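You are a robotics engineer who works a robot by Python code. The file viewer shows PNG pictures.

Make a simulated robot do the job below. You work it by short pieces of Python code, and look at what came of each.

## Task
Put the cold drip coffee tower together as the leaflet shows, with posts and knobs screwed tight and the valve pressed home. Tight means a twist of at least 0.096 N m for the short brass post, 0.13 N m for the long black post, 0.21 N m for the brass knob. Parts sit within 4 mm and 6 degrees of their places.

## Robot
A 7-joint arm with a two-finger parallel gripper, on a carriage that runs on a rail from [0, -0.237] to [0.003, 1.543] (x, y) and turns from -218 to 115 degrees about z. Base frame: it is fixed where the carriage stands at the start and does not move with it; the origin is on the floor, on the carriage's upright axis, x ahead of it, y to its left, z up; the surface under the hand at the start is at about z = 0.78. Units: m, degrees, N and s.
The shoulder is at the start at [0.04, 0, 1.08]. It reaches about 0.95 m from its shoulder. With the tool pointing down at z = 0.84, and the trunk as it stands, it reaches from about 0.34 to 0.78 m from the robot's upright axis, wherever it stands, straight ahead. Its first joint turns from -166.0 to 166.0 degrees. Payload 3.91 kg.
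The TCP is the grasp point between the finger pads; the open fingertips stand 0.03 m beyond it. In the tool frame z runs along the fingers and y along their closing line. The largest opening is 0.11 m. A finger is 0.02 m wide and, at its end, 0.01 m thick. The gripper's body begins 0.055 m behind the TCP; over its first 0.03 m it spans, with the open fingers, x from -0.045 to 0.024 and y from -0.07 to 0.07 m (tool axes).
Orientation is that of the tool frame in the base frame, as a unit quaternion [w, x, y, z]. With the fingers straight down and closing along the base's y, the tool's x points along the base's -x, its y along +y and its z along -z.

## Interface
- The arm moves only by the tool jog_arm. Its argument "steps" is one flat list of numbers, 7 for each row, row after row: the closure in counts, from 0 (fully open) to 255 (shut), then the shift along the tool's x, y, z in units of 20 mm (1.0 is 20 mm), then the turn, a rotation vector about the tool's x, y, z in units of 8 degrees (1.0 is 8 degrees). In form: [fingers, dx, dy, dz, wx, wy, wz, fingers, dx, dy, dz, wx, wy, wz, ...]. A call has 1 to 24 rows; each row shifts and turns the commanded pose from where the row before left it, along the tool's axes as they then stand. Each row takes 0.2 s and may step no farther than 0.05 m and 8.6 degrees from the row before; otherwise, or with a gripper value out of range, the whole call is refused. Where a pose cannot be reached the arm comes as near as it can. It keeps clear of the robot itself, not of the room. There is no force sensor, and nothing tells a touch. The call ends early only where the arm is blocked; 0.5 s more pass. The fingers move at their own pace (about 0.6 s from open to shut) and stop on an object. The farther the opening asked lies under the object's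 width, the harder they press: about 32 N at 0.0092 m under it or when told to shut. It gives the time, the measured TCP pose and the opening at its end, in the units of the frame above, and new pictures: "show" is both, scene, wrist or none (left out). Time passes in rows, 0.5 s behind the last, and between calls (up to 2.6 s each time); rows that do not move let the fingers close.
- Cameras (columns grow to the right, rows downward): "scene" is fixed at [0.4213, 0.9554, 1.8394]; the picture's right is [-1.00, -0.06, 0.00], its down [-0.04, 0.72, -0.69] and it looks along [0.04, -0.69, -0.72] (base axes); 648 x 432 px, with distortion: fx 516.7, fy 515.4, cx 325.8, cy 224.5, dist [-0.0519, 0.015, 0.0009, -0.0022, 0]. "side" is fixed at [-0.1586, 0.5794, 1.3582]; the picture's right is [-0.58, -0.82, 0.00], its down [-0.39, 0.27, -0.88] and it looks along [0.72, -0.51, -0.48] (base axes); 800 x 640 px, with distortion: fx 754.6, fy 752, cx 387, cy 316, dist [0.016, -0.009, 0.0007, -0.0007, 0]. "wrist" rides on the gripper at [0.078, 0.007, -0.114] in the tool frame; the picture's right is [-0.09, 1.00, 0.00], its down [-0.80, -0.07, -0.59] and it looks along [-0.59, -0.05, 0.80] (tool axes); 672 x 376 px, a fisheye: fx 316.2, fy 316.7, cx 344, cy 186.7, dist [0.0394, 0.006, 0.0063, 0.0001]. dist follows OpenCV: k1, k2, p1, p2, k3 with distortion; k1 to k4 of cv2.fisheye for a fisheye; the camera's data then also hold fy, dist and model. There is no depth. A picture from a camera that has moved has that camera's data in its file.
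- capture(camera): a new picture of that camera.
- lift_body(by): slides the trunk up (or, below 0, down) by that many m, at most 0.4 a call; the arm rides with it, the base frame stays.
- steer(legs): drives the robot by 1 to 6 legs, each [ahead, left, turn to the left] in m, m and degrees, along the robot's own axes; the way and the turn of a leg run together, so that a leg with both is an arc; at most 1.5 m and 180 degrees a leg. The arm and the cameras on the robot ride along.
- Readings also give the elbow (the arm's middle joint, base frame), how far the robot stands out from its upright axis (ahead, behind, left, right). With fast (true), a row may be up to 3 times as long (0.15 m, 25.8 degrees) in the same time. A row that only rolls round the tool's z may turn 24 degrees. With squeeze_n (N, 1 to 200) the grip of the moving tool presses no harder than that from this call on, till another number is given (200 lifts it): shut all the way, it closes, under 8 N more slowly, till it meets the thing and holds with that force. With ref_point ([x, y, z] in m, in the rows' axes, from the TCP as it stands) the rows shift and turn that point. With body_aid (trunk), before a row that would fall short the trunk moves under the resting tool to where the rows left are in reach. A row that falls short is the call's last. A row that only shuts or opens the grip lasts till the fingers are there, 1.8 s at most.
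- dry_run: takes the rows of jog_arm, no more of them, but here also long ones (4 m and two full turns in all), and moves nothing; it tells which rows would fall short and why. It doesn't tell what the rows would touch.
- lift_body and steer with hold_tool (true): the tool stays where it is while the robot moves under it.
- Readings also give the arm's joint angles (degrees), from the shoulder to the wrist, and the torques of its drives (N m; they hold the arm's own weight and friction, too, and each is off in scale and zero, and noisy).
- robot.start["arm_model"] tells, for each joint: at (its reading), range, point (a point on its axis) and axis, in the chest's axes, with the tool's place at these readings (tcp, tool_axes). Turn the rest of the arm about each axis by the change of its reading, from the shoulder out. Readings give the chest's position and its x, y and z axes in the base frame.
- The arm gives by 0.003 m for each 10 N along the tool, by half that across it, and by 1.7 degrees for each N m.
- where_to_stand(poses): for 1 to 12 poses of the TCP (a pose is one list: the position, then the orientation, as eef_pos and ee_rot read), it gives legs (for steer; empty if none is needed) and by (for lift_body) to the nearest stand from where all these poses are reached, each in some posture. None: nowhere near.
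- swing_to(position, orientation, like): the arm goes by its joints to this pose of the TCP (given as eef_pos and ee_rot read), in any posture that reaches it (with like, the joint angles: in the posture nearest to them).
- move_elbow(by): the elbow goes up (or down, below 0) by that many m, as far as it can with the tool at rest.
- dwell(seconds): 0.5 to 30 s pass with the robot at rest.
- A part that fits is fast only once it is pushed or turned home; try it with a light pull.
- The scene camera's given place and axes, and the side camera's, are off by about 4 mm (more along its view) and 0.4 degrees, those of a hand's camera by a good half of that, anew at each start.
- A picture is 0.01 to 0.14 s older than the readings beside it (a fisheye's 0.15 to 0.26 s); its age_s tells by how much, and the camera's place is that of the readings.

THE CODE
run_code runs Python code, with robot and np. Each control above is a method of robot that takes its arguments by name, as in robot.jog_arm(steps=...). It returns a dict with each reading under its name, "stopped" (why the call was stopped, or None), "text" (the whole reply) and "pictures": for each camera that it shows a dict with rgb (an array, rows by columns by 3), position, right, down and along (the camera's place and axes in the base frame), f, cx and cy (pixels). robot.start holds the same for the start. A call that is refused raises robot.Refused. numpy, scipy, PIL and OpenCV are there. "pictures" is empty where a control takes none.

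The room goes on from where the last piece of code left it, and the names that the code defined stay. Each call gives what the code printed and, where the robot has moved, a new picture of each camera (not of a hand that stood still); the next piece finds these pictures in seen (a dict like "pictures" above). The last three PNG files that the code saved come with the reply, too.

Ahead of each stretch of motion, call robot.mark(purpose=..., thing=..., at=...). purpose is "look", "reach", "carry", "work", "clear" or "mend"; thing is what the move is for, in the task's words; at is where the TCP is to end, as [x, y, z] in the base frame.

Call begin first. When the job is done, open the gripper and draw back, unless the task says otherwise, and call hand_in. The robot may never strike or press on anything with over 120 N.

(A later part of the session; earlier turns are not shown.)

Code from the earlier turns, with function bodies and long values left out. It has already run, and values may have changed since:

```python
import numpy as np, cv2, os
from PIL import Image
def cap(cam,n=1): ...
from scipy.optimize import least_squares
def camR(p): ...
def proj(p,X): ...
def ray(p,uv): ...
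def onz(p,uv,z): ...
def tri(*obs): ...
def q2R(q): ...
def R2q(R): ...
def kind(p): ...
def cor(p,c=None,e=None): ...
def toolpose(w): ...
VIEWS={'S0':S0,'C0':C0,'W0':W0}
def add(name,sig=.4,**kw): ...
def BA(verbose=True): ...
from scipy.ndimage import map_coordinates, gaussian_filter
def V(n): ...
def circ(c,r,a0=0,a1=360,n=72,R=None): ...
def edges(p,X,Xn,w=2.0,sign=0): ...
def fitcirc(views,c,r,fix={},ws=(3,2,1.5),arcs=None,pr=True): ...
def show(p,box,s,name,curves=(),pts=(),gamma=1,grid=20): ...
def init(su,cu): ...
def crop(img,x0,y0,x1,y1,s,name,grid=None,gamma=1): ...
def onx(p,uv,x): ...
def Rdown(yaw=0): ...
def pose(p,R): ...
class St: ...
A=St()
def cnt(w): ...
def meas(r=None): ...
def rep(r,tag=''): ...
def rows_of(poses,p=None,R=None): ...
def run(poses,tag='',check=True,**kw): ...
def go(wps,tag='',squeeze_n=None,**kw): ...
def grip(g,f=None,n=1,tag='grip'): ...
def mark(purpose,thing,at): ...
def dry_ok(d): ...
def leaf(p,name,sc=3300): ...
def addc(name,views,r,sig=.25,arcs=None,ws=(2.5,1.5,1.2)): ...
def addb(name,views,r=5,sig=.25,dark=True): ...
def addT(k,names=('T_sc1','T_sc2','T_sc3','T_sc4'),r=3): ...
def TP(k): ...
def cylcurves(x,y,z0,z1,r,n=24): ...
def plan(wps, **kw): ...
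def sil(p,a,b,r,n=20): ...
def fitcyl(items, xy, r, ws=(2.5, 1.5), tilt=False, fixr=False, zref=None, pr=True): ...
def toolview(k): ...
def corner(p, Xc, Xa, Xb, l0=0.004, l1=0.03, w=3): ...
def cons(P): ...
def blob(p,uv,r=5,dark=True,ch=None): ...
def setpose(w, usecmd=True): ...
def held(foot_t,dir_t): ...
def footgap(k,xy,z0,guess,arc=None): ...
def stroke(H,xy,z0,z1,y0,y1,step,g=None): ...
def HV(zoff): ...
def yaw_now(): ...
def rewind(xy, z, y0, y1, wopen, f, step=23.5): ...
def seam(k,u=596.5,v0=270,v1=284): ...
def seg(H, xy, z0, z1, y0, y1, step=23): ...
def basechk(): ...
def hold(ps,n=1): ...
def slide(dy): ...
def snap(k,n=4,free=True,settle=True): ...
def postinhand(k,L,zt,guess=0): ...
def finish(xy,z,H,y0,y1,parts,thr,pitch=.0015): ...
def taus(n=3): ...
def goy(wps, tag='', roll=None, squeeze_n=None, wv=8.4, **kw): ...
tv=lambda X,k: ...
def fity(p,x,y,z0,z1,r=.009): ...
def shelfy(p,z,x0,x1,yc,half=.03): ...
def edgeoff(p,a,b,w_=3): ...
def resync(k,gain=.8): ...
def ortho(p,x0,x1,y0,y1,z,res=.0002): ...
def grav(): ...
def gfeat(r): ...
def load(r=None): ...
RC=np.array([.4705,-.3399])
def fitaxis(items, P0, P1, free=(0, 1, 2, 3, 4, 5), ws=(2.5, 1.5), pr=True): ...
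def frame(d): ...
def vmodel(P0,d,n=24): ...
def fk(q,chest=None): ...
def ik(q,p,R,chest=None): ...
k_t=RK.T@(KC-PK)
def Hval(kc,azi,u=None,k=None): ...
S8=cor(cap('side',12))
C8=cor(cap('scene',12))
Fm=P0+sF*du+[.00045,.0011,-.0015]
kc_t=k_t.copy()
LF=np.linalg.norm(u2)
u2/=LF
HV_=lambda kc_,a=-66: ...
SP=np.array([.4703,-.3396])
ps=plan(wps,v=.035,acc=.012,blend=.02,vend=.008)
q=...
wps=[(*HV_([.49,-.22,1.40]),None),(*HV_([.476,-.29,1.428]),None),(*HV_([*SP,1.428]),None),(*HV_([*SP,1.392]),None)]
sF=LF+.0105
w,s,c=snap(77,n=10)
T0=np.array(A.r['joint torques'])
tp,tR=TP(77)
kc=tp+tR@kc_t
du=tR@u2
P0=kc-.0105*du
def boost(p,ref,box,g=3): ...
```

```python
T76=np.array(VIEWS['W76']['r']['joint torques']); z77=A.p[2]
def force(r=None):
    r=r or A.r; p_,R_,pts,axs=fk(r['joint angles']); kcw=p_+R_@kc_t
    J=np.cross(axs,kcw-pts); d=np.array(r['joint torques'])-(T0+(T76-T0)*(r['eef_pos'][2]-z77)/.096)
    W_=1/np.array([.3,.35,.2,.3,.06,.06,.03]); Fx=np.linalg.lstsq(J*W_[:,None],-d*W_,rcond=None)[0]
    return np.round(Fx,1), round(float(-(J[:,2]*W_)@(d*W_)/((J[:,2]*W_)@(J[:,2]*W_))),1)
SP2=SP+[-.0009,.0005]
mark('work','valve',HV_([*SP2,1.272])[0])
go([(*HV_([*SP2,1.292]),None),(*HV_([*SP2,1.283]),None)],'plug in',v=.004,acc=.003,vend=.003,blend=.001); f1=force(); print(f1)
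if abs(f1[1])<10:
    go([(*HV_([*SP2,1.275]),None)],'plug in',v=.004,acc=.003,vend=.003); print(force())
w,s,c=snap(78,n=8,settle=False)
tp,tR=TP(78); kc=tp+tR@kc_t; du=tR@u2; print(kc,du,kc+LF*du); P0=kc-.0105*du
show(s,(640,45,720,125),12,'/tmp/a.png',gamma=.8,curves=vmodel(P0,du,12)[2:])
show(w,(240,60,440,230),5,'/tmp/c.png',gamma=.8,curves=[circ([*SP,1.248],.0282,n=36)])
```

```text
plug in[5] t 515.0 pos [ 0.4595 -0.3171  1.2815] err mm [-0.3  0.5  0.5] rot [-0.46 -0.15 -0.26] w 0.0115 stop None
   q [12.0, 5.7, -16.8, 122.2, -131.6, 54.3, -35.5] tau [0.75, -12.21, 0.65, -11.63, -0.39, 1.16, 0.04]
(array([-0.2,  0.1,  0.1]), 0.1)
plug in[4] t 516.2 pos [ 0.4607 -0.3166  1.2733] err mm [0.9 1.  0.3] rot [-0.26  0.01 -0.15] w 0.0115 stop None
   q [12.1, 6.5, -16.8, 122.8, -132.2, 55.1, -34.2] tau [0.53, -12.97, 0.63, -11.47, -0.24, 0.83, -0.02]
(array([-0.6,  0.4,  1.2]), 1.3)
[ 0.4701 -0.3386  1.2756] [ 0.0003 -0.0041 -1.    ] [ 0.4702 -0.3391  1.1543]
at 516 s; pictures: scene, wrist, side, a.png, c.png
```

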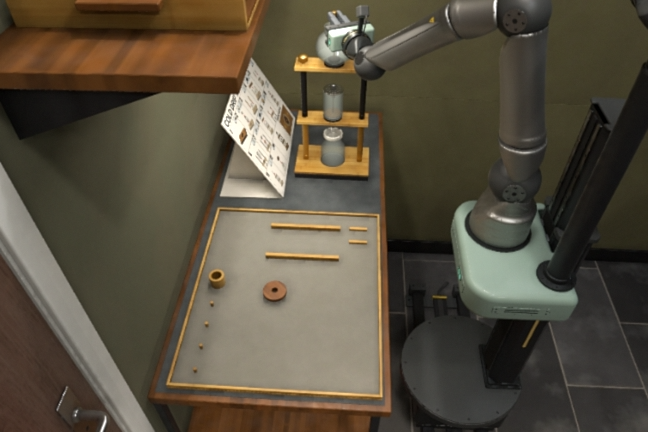

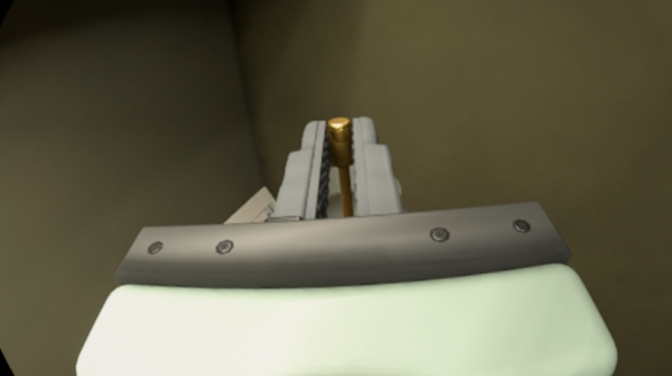

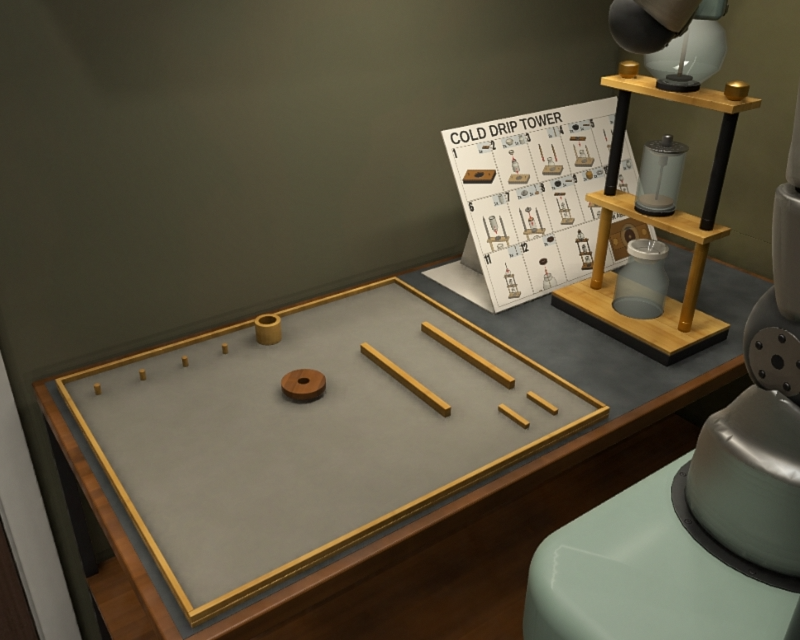

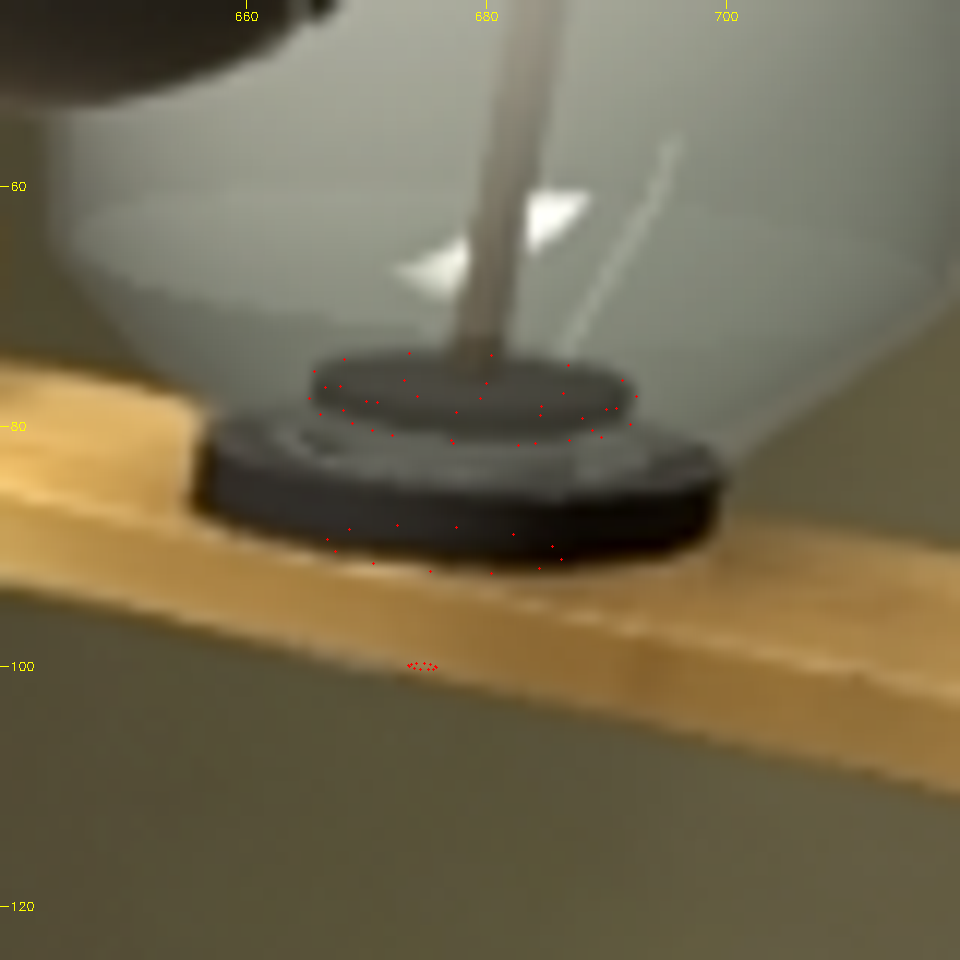

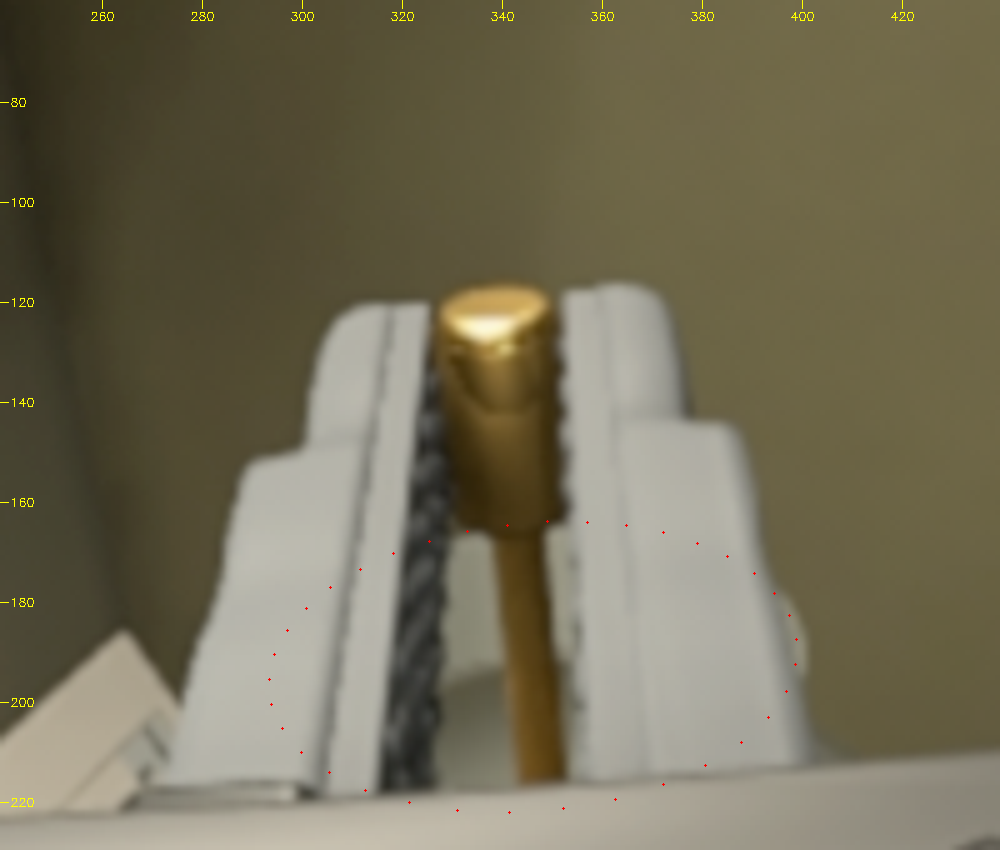

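```python
go([(*HV_([*SP2,1.272]),None)],'press valve',v=.002,acc=.002,vend=.002); print(force())
w,s,c=snap(79,n=8,settle=False)
tp,tR=TP(79); kc=tp+tR@kc_t; du=tR@u2; print(kc,du,kc+LF*du); P0=kc-.0105*du
ims=[show(V('S%d'%k),(650,55,710,110),10,None,gamma=.8) for k in (78,79)]
Image.fromarray(np.hstack(ims)).save('/tmp/a.png')
ims=[show(V('W%d'%k),(300,100,380,230),6,None,gamma=.8) for k in (78,79)]
Image.fromarray(np.hstack(ims)).save('/tmp/b.png')
def shift(a,b,box):
    x0,y0,x1,y1=box; A_=a['rgb'][y0:y1,x0:x1].astype(float).mean(2); B_=b['rgb'].astype(float).mean(2); Y,X=np.mgrid[y0:y1,x0:x1]
    def f(d):
        v=map_coordinates(B_,[Y+d[1],X+d[0]],order=3); return ((v-v.mean())*A_.std()/v.std()-(A_-A_.mean())).ravel()
    return np.round(least_squares(f,[0,0],loss='soft_l1',f_scale=2).x,2)
print('flange px',shift(V('S78'),V('S79'),(663,70,696,80)),'ring',shift(V('S78'),V('S79'),(654,86,702,95)),'knob in hand',shift(V('W78'),V('W79'),(330,112,350,135)))
```

```text
press valve[3] t 517.0 pos [ 0.4602 -0.3169  1.2726] err mm [0.4 0.7 2.6] rot [-0.42 -0.37 -0.02] w 0.0115 stop None
   q [12.1, 6.7, -16.8, 122.9, -132.5, 55.3, -33.6] tau [0.6, -9.51, 0.7, -7.98, -0.04, 0.27, -0.08]
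(array([-0.1, -0.5,  5.1]), 5.1)
[ 0.4697 -0.3387  1.2741] [ 0.0043 -0.005  -1.    ] [ 0.4703 -0.3393  1.1528]
flange px [-0.35  0.67] ring [-0.19  0.04] knob in hand [-0.02 -0.02]
at 517 s; pictures: scene, wrist, side, a.png, b.png
```

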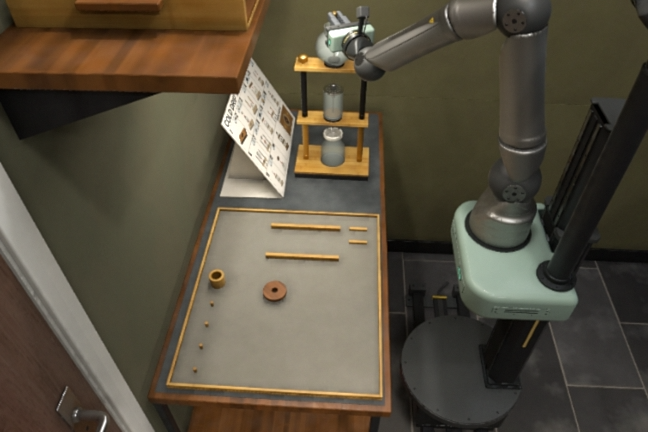

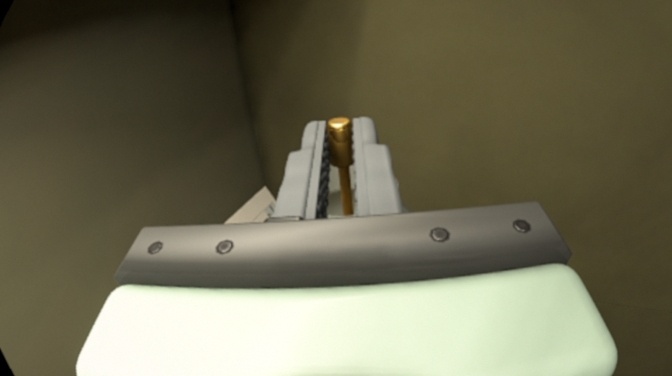

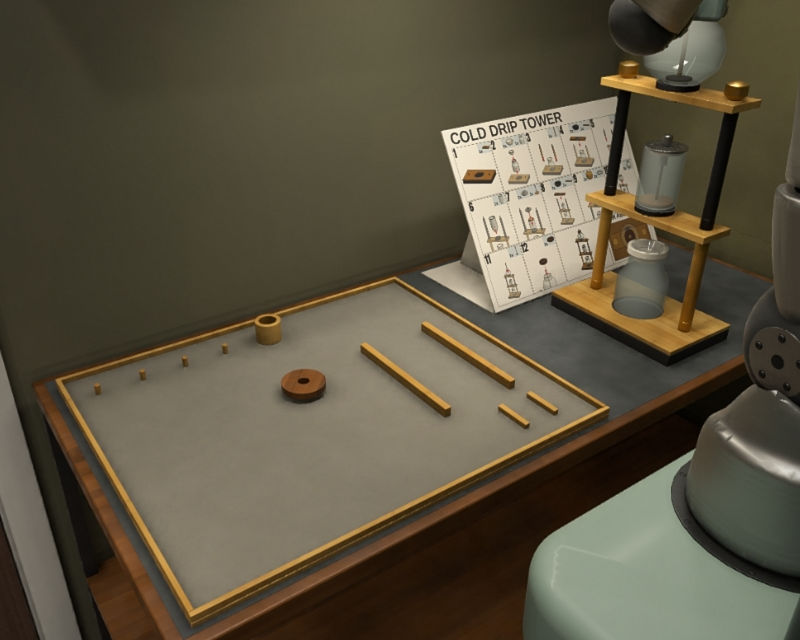

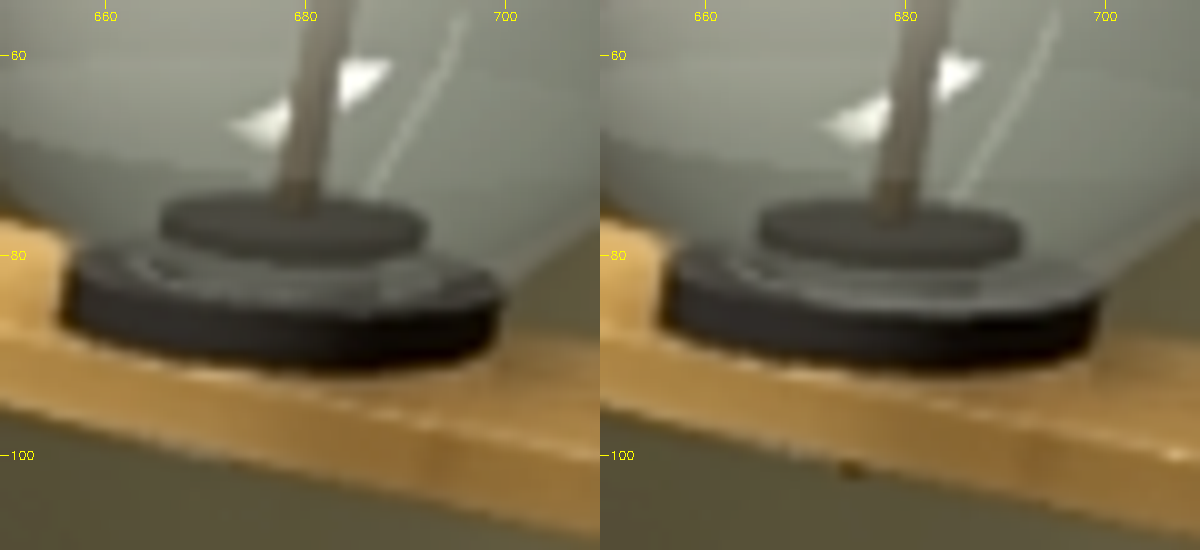

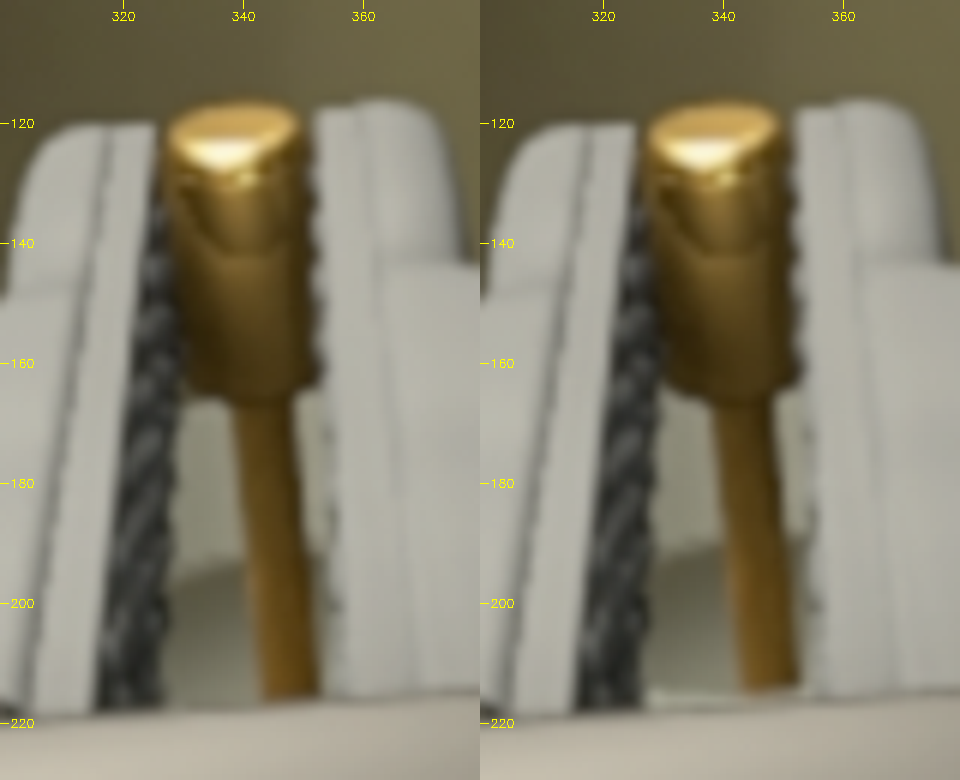

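```python
go([(*HV_([*SP2,1.269]),None)],'press valve',v=.002,acc=.002,vend=.002); print(force(), (np.array(A.r['joint torques'])-T0)[[1,3]]/.45)
w,s,c=snap(80,n=8,settle=False)
tp,tR=TP(80); kc=tp+tR@kc_t; du=tR@u2; print(kc,du,kc+LF*du); P0=kc-.0105*du
ims=[show(V('S%d'%k),(650,55,710,110),10,None,gamma=.8) for k in (79,80)]
Image.fromarray(np.hstack(ims)).save('/tmp/a.png')
ims=[show(V('W%d'%k),(300,100,380,230),6,None,gamma=.8) for k in (79,80)]
Image.fromarray(np.hstack(ims)).save('/tmp/b.png')
print('flange px',shift(V('S79'),V('S80'),(663,70,696,80)),'ring',shift(V('S79'),V('S80'),(654,86,702,95)),'knob in hand',shift(V('W79'),V('W80'),(330,112,350,135)))
```

```text
press valve[3] t 517.7 pos [ 0.4598 -0.3171  1.2723] err mm [-0.   0.5  5.3] rot [-0.62 -0.53 -0.13] w 0.0115 stop None
   q [12.2, 6.8, -16.8, 123.1, -133.0, 55.7, -33.1] tau [0.66, -7.12, 0.56, -5.14, 0.47, -0.45, -0.12]
(array([ 1.1, -1.3,  9.7]), 9.5) [12.6222 15.4222]
[ 0.4698 -0.3387  1.2731] [ 0.0058 -0.0079 -1.    ] [ 0.4705 -0.3396  1.1518]
flange px [0.08 0.04] ring [0.1 0. ] knob in hand [-0.   -0.07]
at 518 s; pictures: scene, wrist, side, a.png, b.png
```

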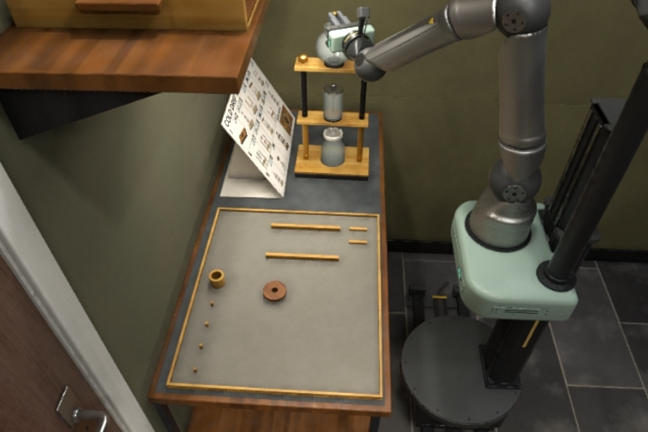

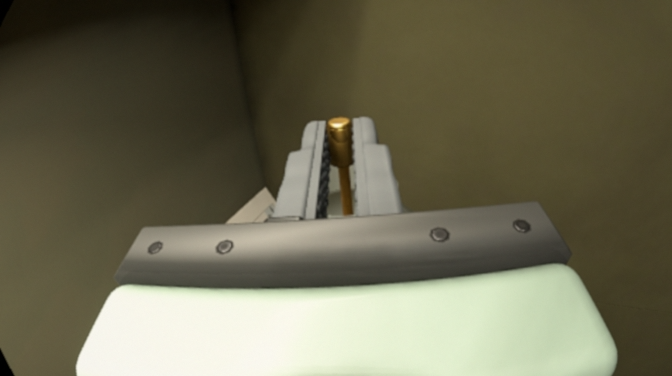

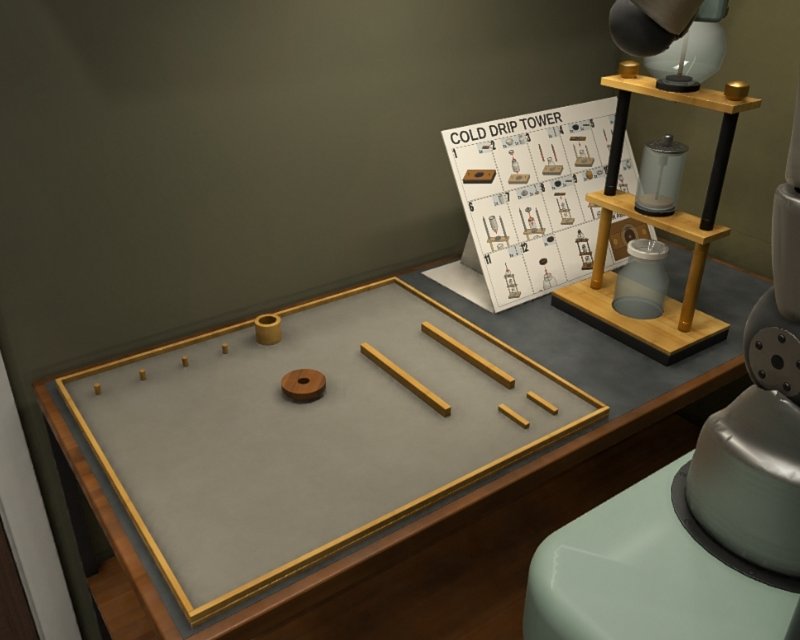

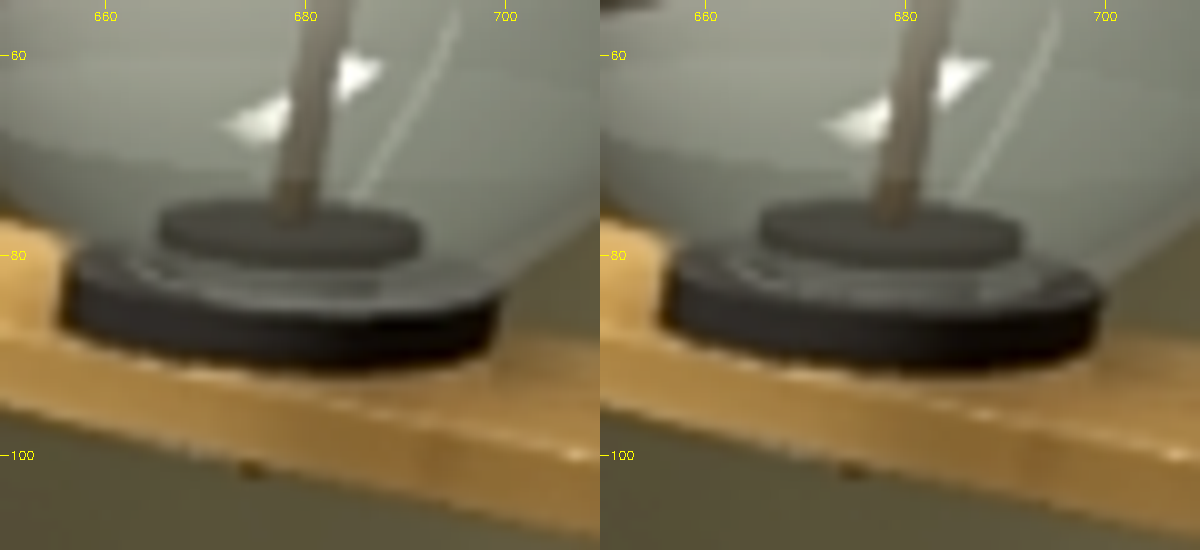

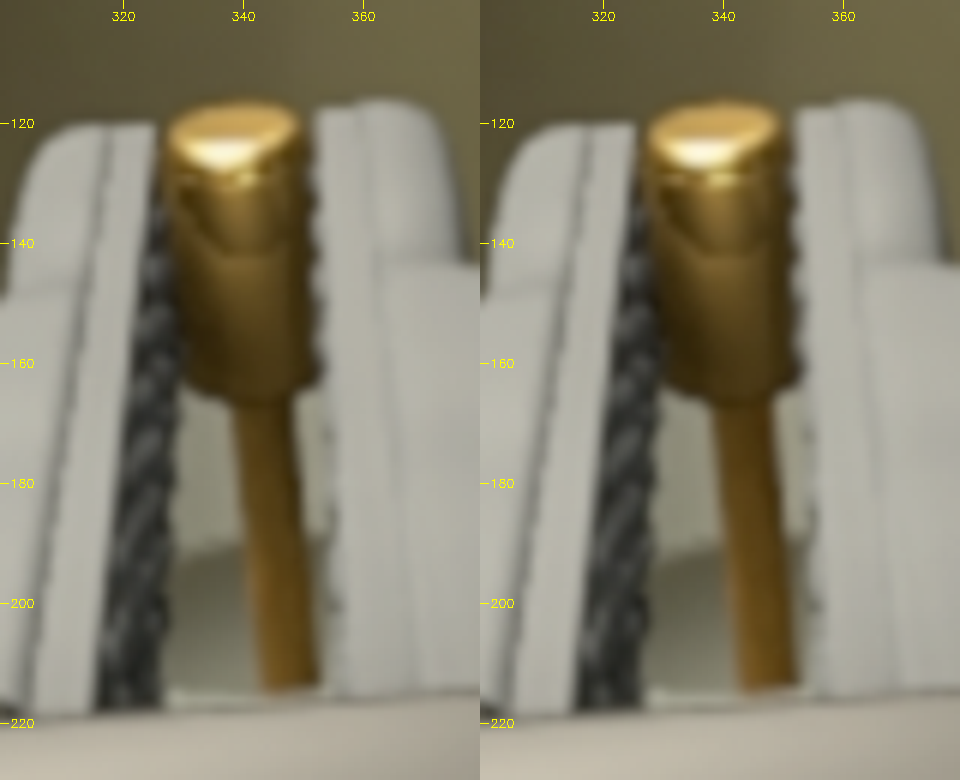

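```python
S8=cor(cap('side',16))
def enh(p,box,lo,hi):
    q=dict(p); q['rgb']=np.clip((p['rgb'].astype(float)-lo)*255/(hi-lo),0,255).astype(np.uint8); return q
box=(655,66,703,92)
ft=fitcirc([S8],[.4703,-.3393,1.1535],.017,fix={'x':.4703},arcs=[(-140,30)],ws=(1.5,1,1))
fb=fitcirc([S8],[*ft[:2],1.1505],.017,fix={'x':ft[0],'y':ft[1],'r':ft[3]},arcs=[(60,190)],ws=(1.5,1,1))
cs=[circ(fb[:3],fb[3],n=20),circ(fb[:3],.0135,n=20)]
ims=[show(enh(V('S76'),box,30,150),box,22,None,curves=cs),show(enh(S8,box,20,140),box,22,None,curves=cs)]
Image.fromarray(np.vstack(ims)).save('/tmp/a.png')
w=V('W75')
show(enh(w,None,50,160),(420,100,495,140),14,'/tmp/b.png',curves=[circ([.4703,-.3391,fb[2]],.017,n=20),circ([.4703,-.3391,fb[2]],.0135,n=20)])
s=V('S70'); dz=TP(70)[0][2]-TP(72)[0][2]; print(dz)
show(enh(s,None,60,160),(655,45,710,82),19,'/tmp/c.png',curves=[circ([.4716,-.3405,fb[2]+dz],.017,n=20),circ([.4716,-.3405,fb[2]+dz],.0135,n=20),circ([.4716,-.3405,1.147+dz],.026,n=20)])
```

```text
[ 0.4703 -0.3386  1.1539  0.0164] n 67 med 0.07
[ 0.4703 -0.3386  1.1509  0.0164] n 72 med 0.11
0.030874831861751995
at 518 s; pictures: a.png, b.png, c.png
```

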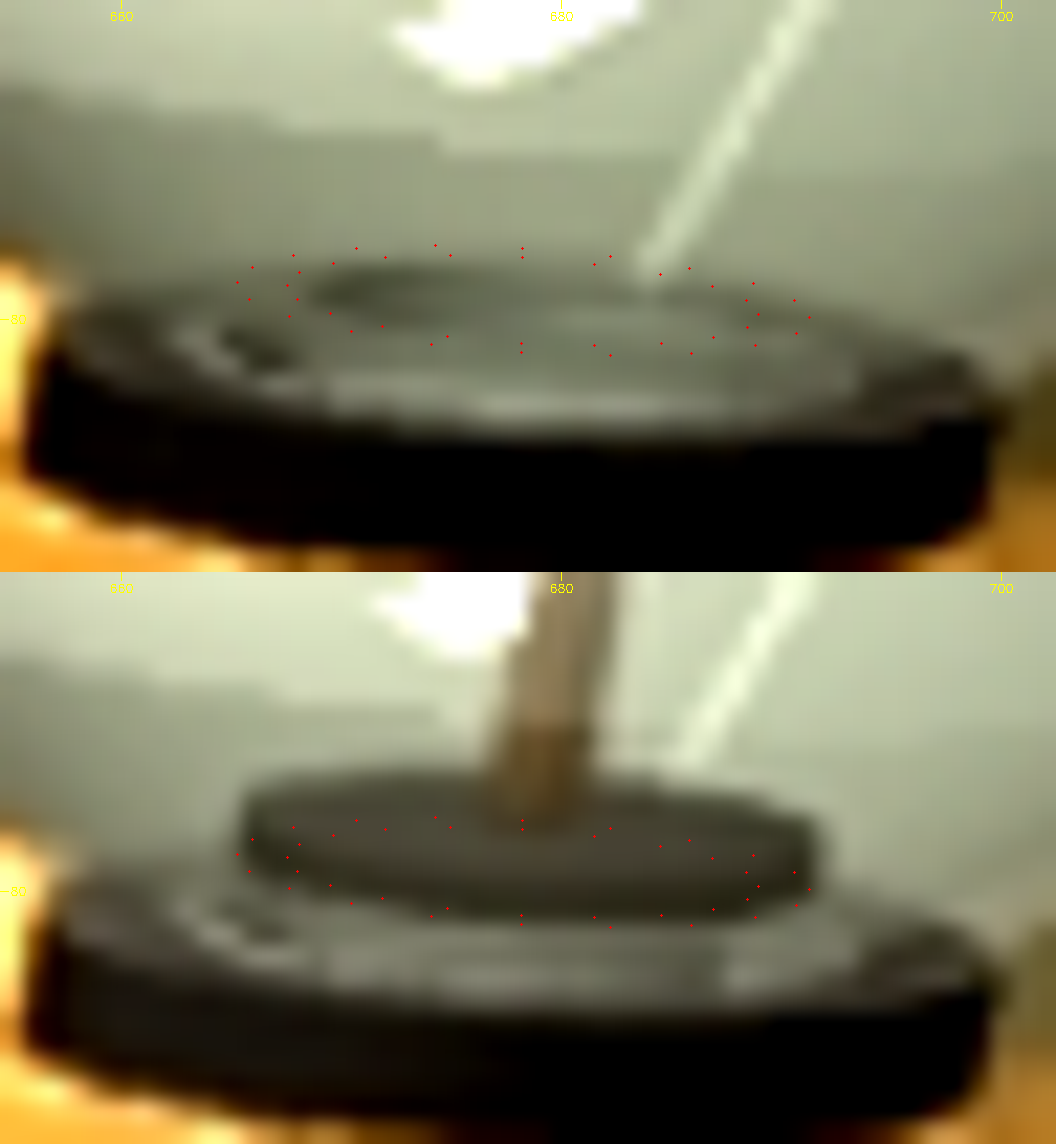

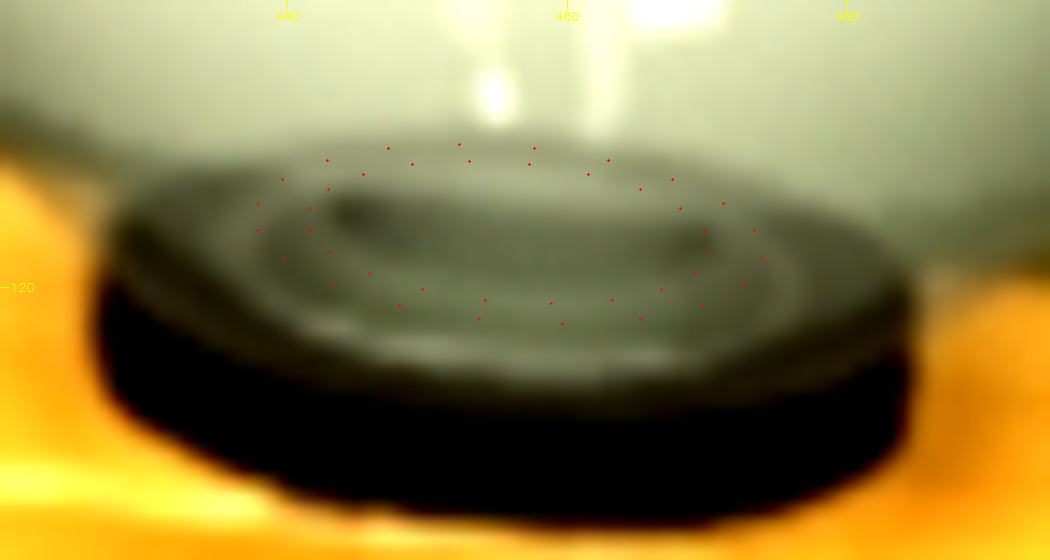

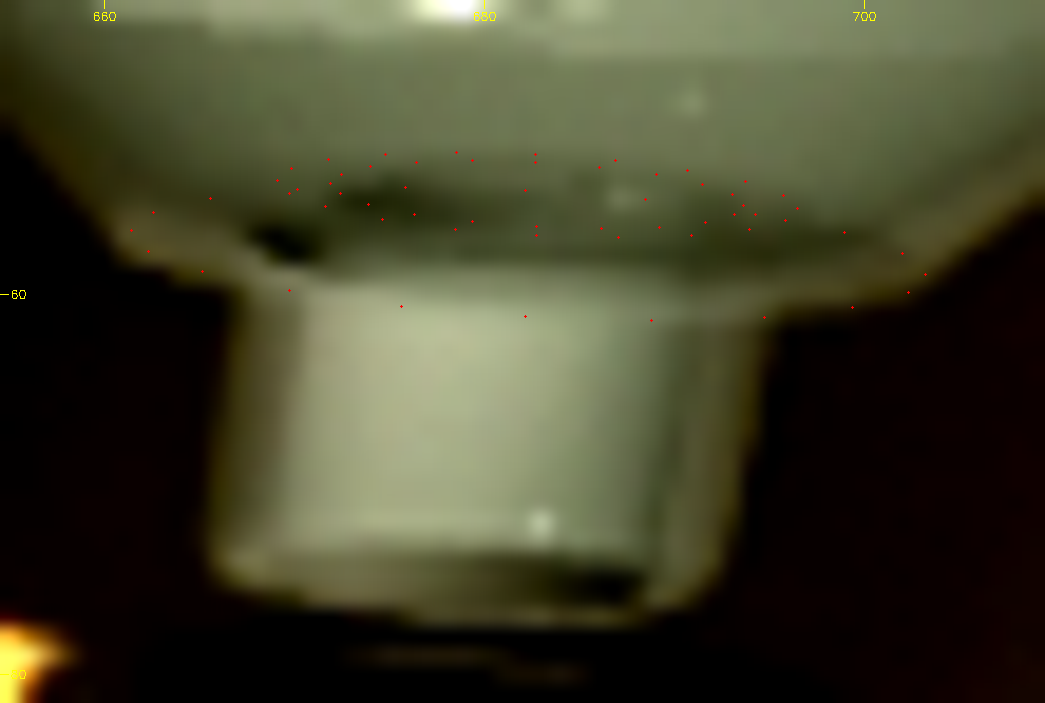

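```python
go([(*HV_([*SP2,1.2655]),None)],'press valve',v=.002,acc=.002,vend=.002); print(force(), (np.array(A.r['joint torques'])-T0)[[1,3]]/.45)
w,s,c=snap(81,n=8,settle=False)
print('flange px',shift(V('S80'),V('S81'),(663,70,696,80)),'ring',shift(V('S80'),V('S81'),(654,86,702,95)),'knob in hand',shift(V('W80'),V('W81'),(330,112,350,135)))
go([(*HV_([*SP2,1.2768]),None)],'light pull',v=.004,acc=.003,vend=.002); print(force(), (np.array(A.r['joint torques'])-T0)[[1,3]]/.45)
w,s,c=snap(82,n=8,settle=False)
print('flange px',shift(V('S81'),V('S82'),(663,70,696,80)),'ring',shift(V('S81'),V('S82'),(654,88,702,95)),'globe',shift(V('S81'),V('S82'),(700,52,730,80)),shift(V('S81'),V('S82'),(710,15,730,45)),'knob in hand',shift(V('W81'),V('W82'),(330,112,350,135)))
ims=[show(V('S%d'%k),(640,25,735,110),6,None,gamma=.8) for k in (81,82)]
Image.fromarray(np.hstack(ims)).save('/tmp/a.png')
ims=[show(V('W%d'%k),(300,100,420,230),5,None,gamma=.8) for k in (81,82)]
Image.fromarray(np.hstack(ims)).save('/tmp/b.png')
```

```text
press valve[3] t 518.6 pos [ 0.4598 -0.3165  1.2722] err mm [-0.   1.1  8.7] rot [-1.31 -0.86 -0.28] w 0.0115 stop None
   q [12.3, 7.3, -16.8, 123.2, -133.7, 56.6, -32.2] tau [0.13, -2.75, 1.18, 0.17, 1.32, -2.01, -0.08]
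(array([ 3. , -4.2, 18.6]), 18.2) [22.3333 27.2222]
flange px [0.05 0.05] ring [0.05 0.01] knob in hand [-0.05 -0.22]
light pull[5] t 519.9 pos [ 0.4606 -0.3185  1.2747] err mm [ 0.8 -0.9 -0.1] rot [-0.13 -0.07  0.08] w 0.0115 stop None
   q [12.2, 6.4, -16.8, 122.6, -132.1, 54.8, -34.4] tau [0.25, -14.38, 0.5, -13.26, -0.43, 1.41, -0.05]
(array([-0.2,  0.2, -1.7]), -1.7) [-3.5111 -2.6222]
flange px [ 0.05 -1.35] ring [-0.21  0.02] globe [ 0.08 -1.64] [ 0.09 -4.39] knob in hand [ 0.01 -0.03]
at 520 s; pictures: scene, wrist, side, a.png, b.png
```

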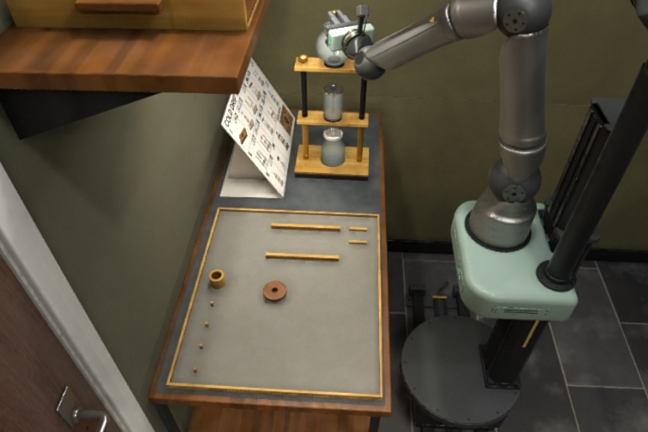

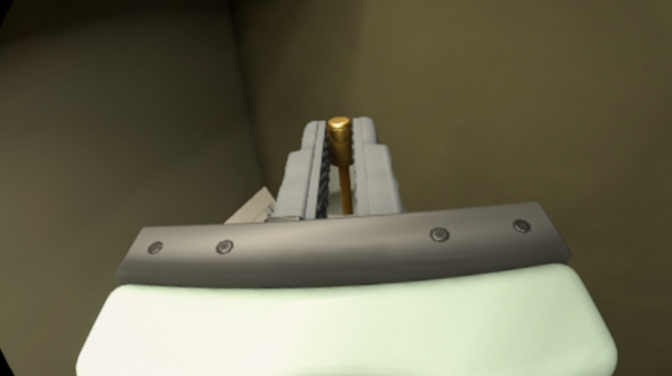

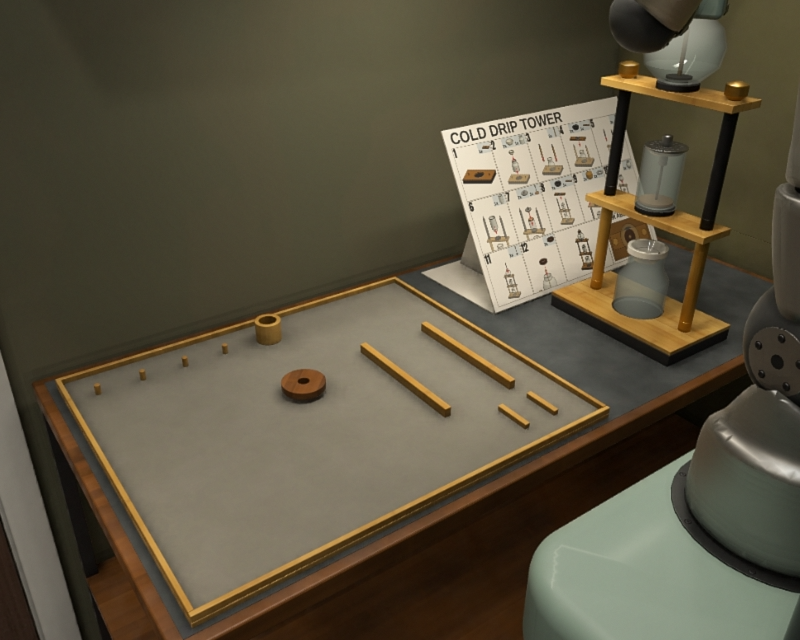

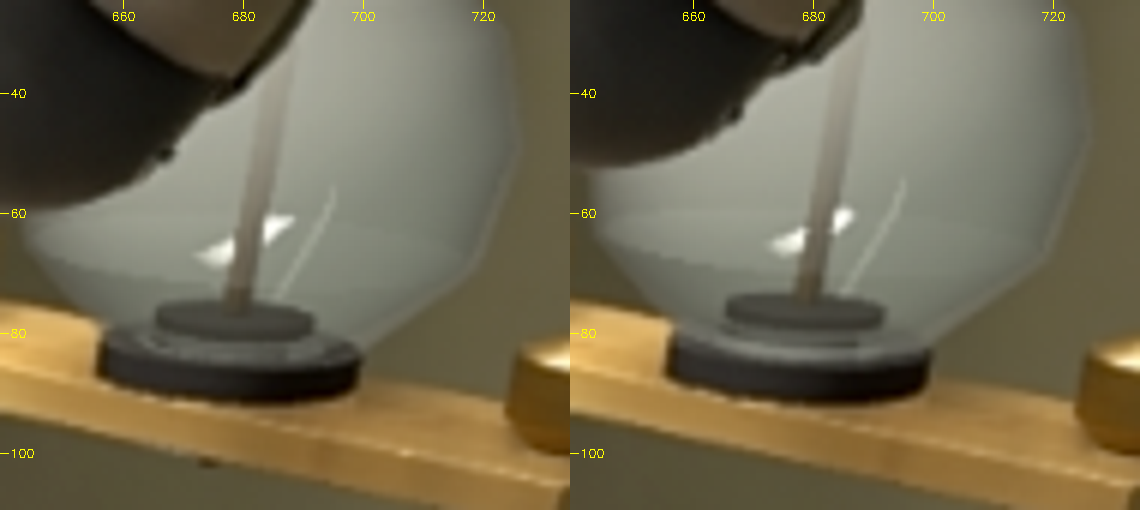

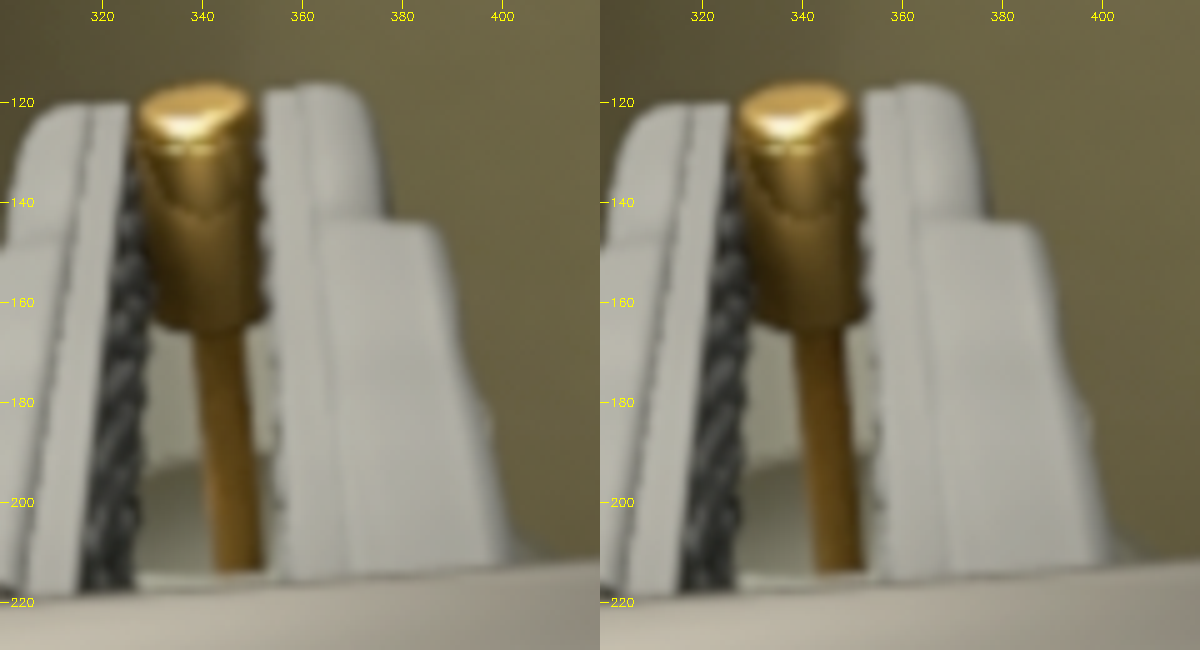

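```python
go([(*HV_([*SP2,1.2738]),None)],'set down',v=.003,acc=.003,vend=.002); print(force())
w,s,c=snap(83,n=8,settle=False)
print('flange px vs pressed',shift(V('S81'),V('S83'),(663,70,696,80)))
S8=s; C8=c
vs=[S8,V('W73'),V('W74'),V('W41')]
L0=np.array([.5905,.1865,.803])
lt=fitcirc([S8,C8,V('W73'),V('W74')],L0,.0295,ws=(2,1.5,1))
lh=fitcirc([S8,V('W73'),V('W74')],lt[:3],.0075,ws=(2,1.5,1))
lb=fitcirc([S8],[*lt[:2],lt[2]-.009],lt[3],fix={'x':lt[0],'y':lt[1],'r':lt[3]},arcs=[(95,205)],ws=(2.5,1.5,1))
cs=[circ(lt[:3],lt[3],n=36),circ(lh[:3],lh[3],n=16),circ(lb[:3],lb[3],n=36),circ([*lt[:2],.7878],.0245,n=36)]
show(S8,(272,360,336,412),16,'/tmp/a.png',gamma=.7,curves=cs)
ims=[show(V('W73'),(560,170,660,260),6,None,gamma=.7,curves=cs)]
u=proj(V('W41'),L0)[0]; print(u); u=np.clip(u,[50,45],[620,330]); ims.append(show(V('W41'),(u[0]-50,u[1]-45,u[0]+50,u[1]+45),6,None,gamma=.7,curves=cs))
Image.fromarray(np.hstack(ims)).save('/tmp/b.png')
Image.fromarray((255*(V('W76')['rgb']/255.)**.45).astype(np.uint8)).resize((1344,752),Image.BICUBIC).save('/tmp/c.png')
```

```text
set down[2] t 520.5 pos [ 0.4618 -0.3172  1.273 ] err mm [2.  0.4 1.2] rot [-0.29 -0.16 -0.07] w 0.0115 stop None
   q [12.2, 6.6, -16.8, 122.8, -132.4, 55.0, -33.9] tau [0.78, -13.37, 0.49, -12.06, -0.43, 1.31, -0.04]
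(array([-0.2,  0.3, -0.8]), -0.7)
flange px vs pressed [-0.3  -0.15]
[0.5894 0.1868 0.8031 0.0295] n 280 med 0.2
[0.5893 0.1869 0.8031 0.0076] n 216 med 0.16
[0.5894 0.1868 0.7941 0.0295] n 72 med 0.29
[195.2549 202.0557]
at 520 s; pictures: scene, wrist, side, a.png, b.png, c.png
```

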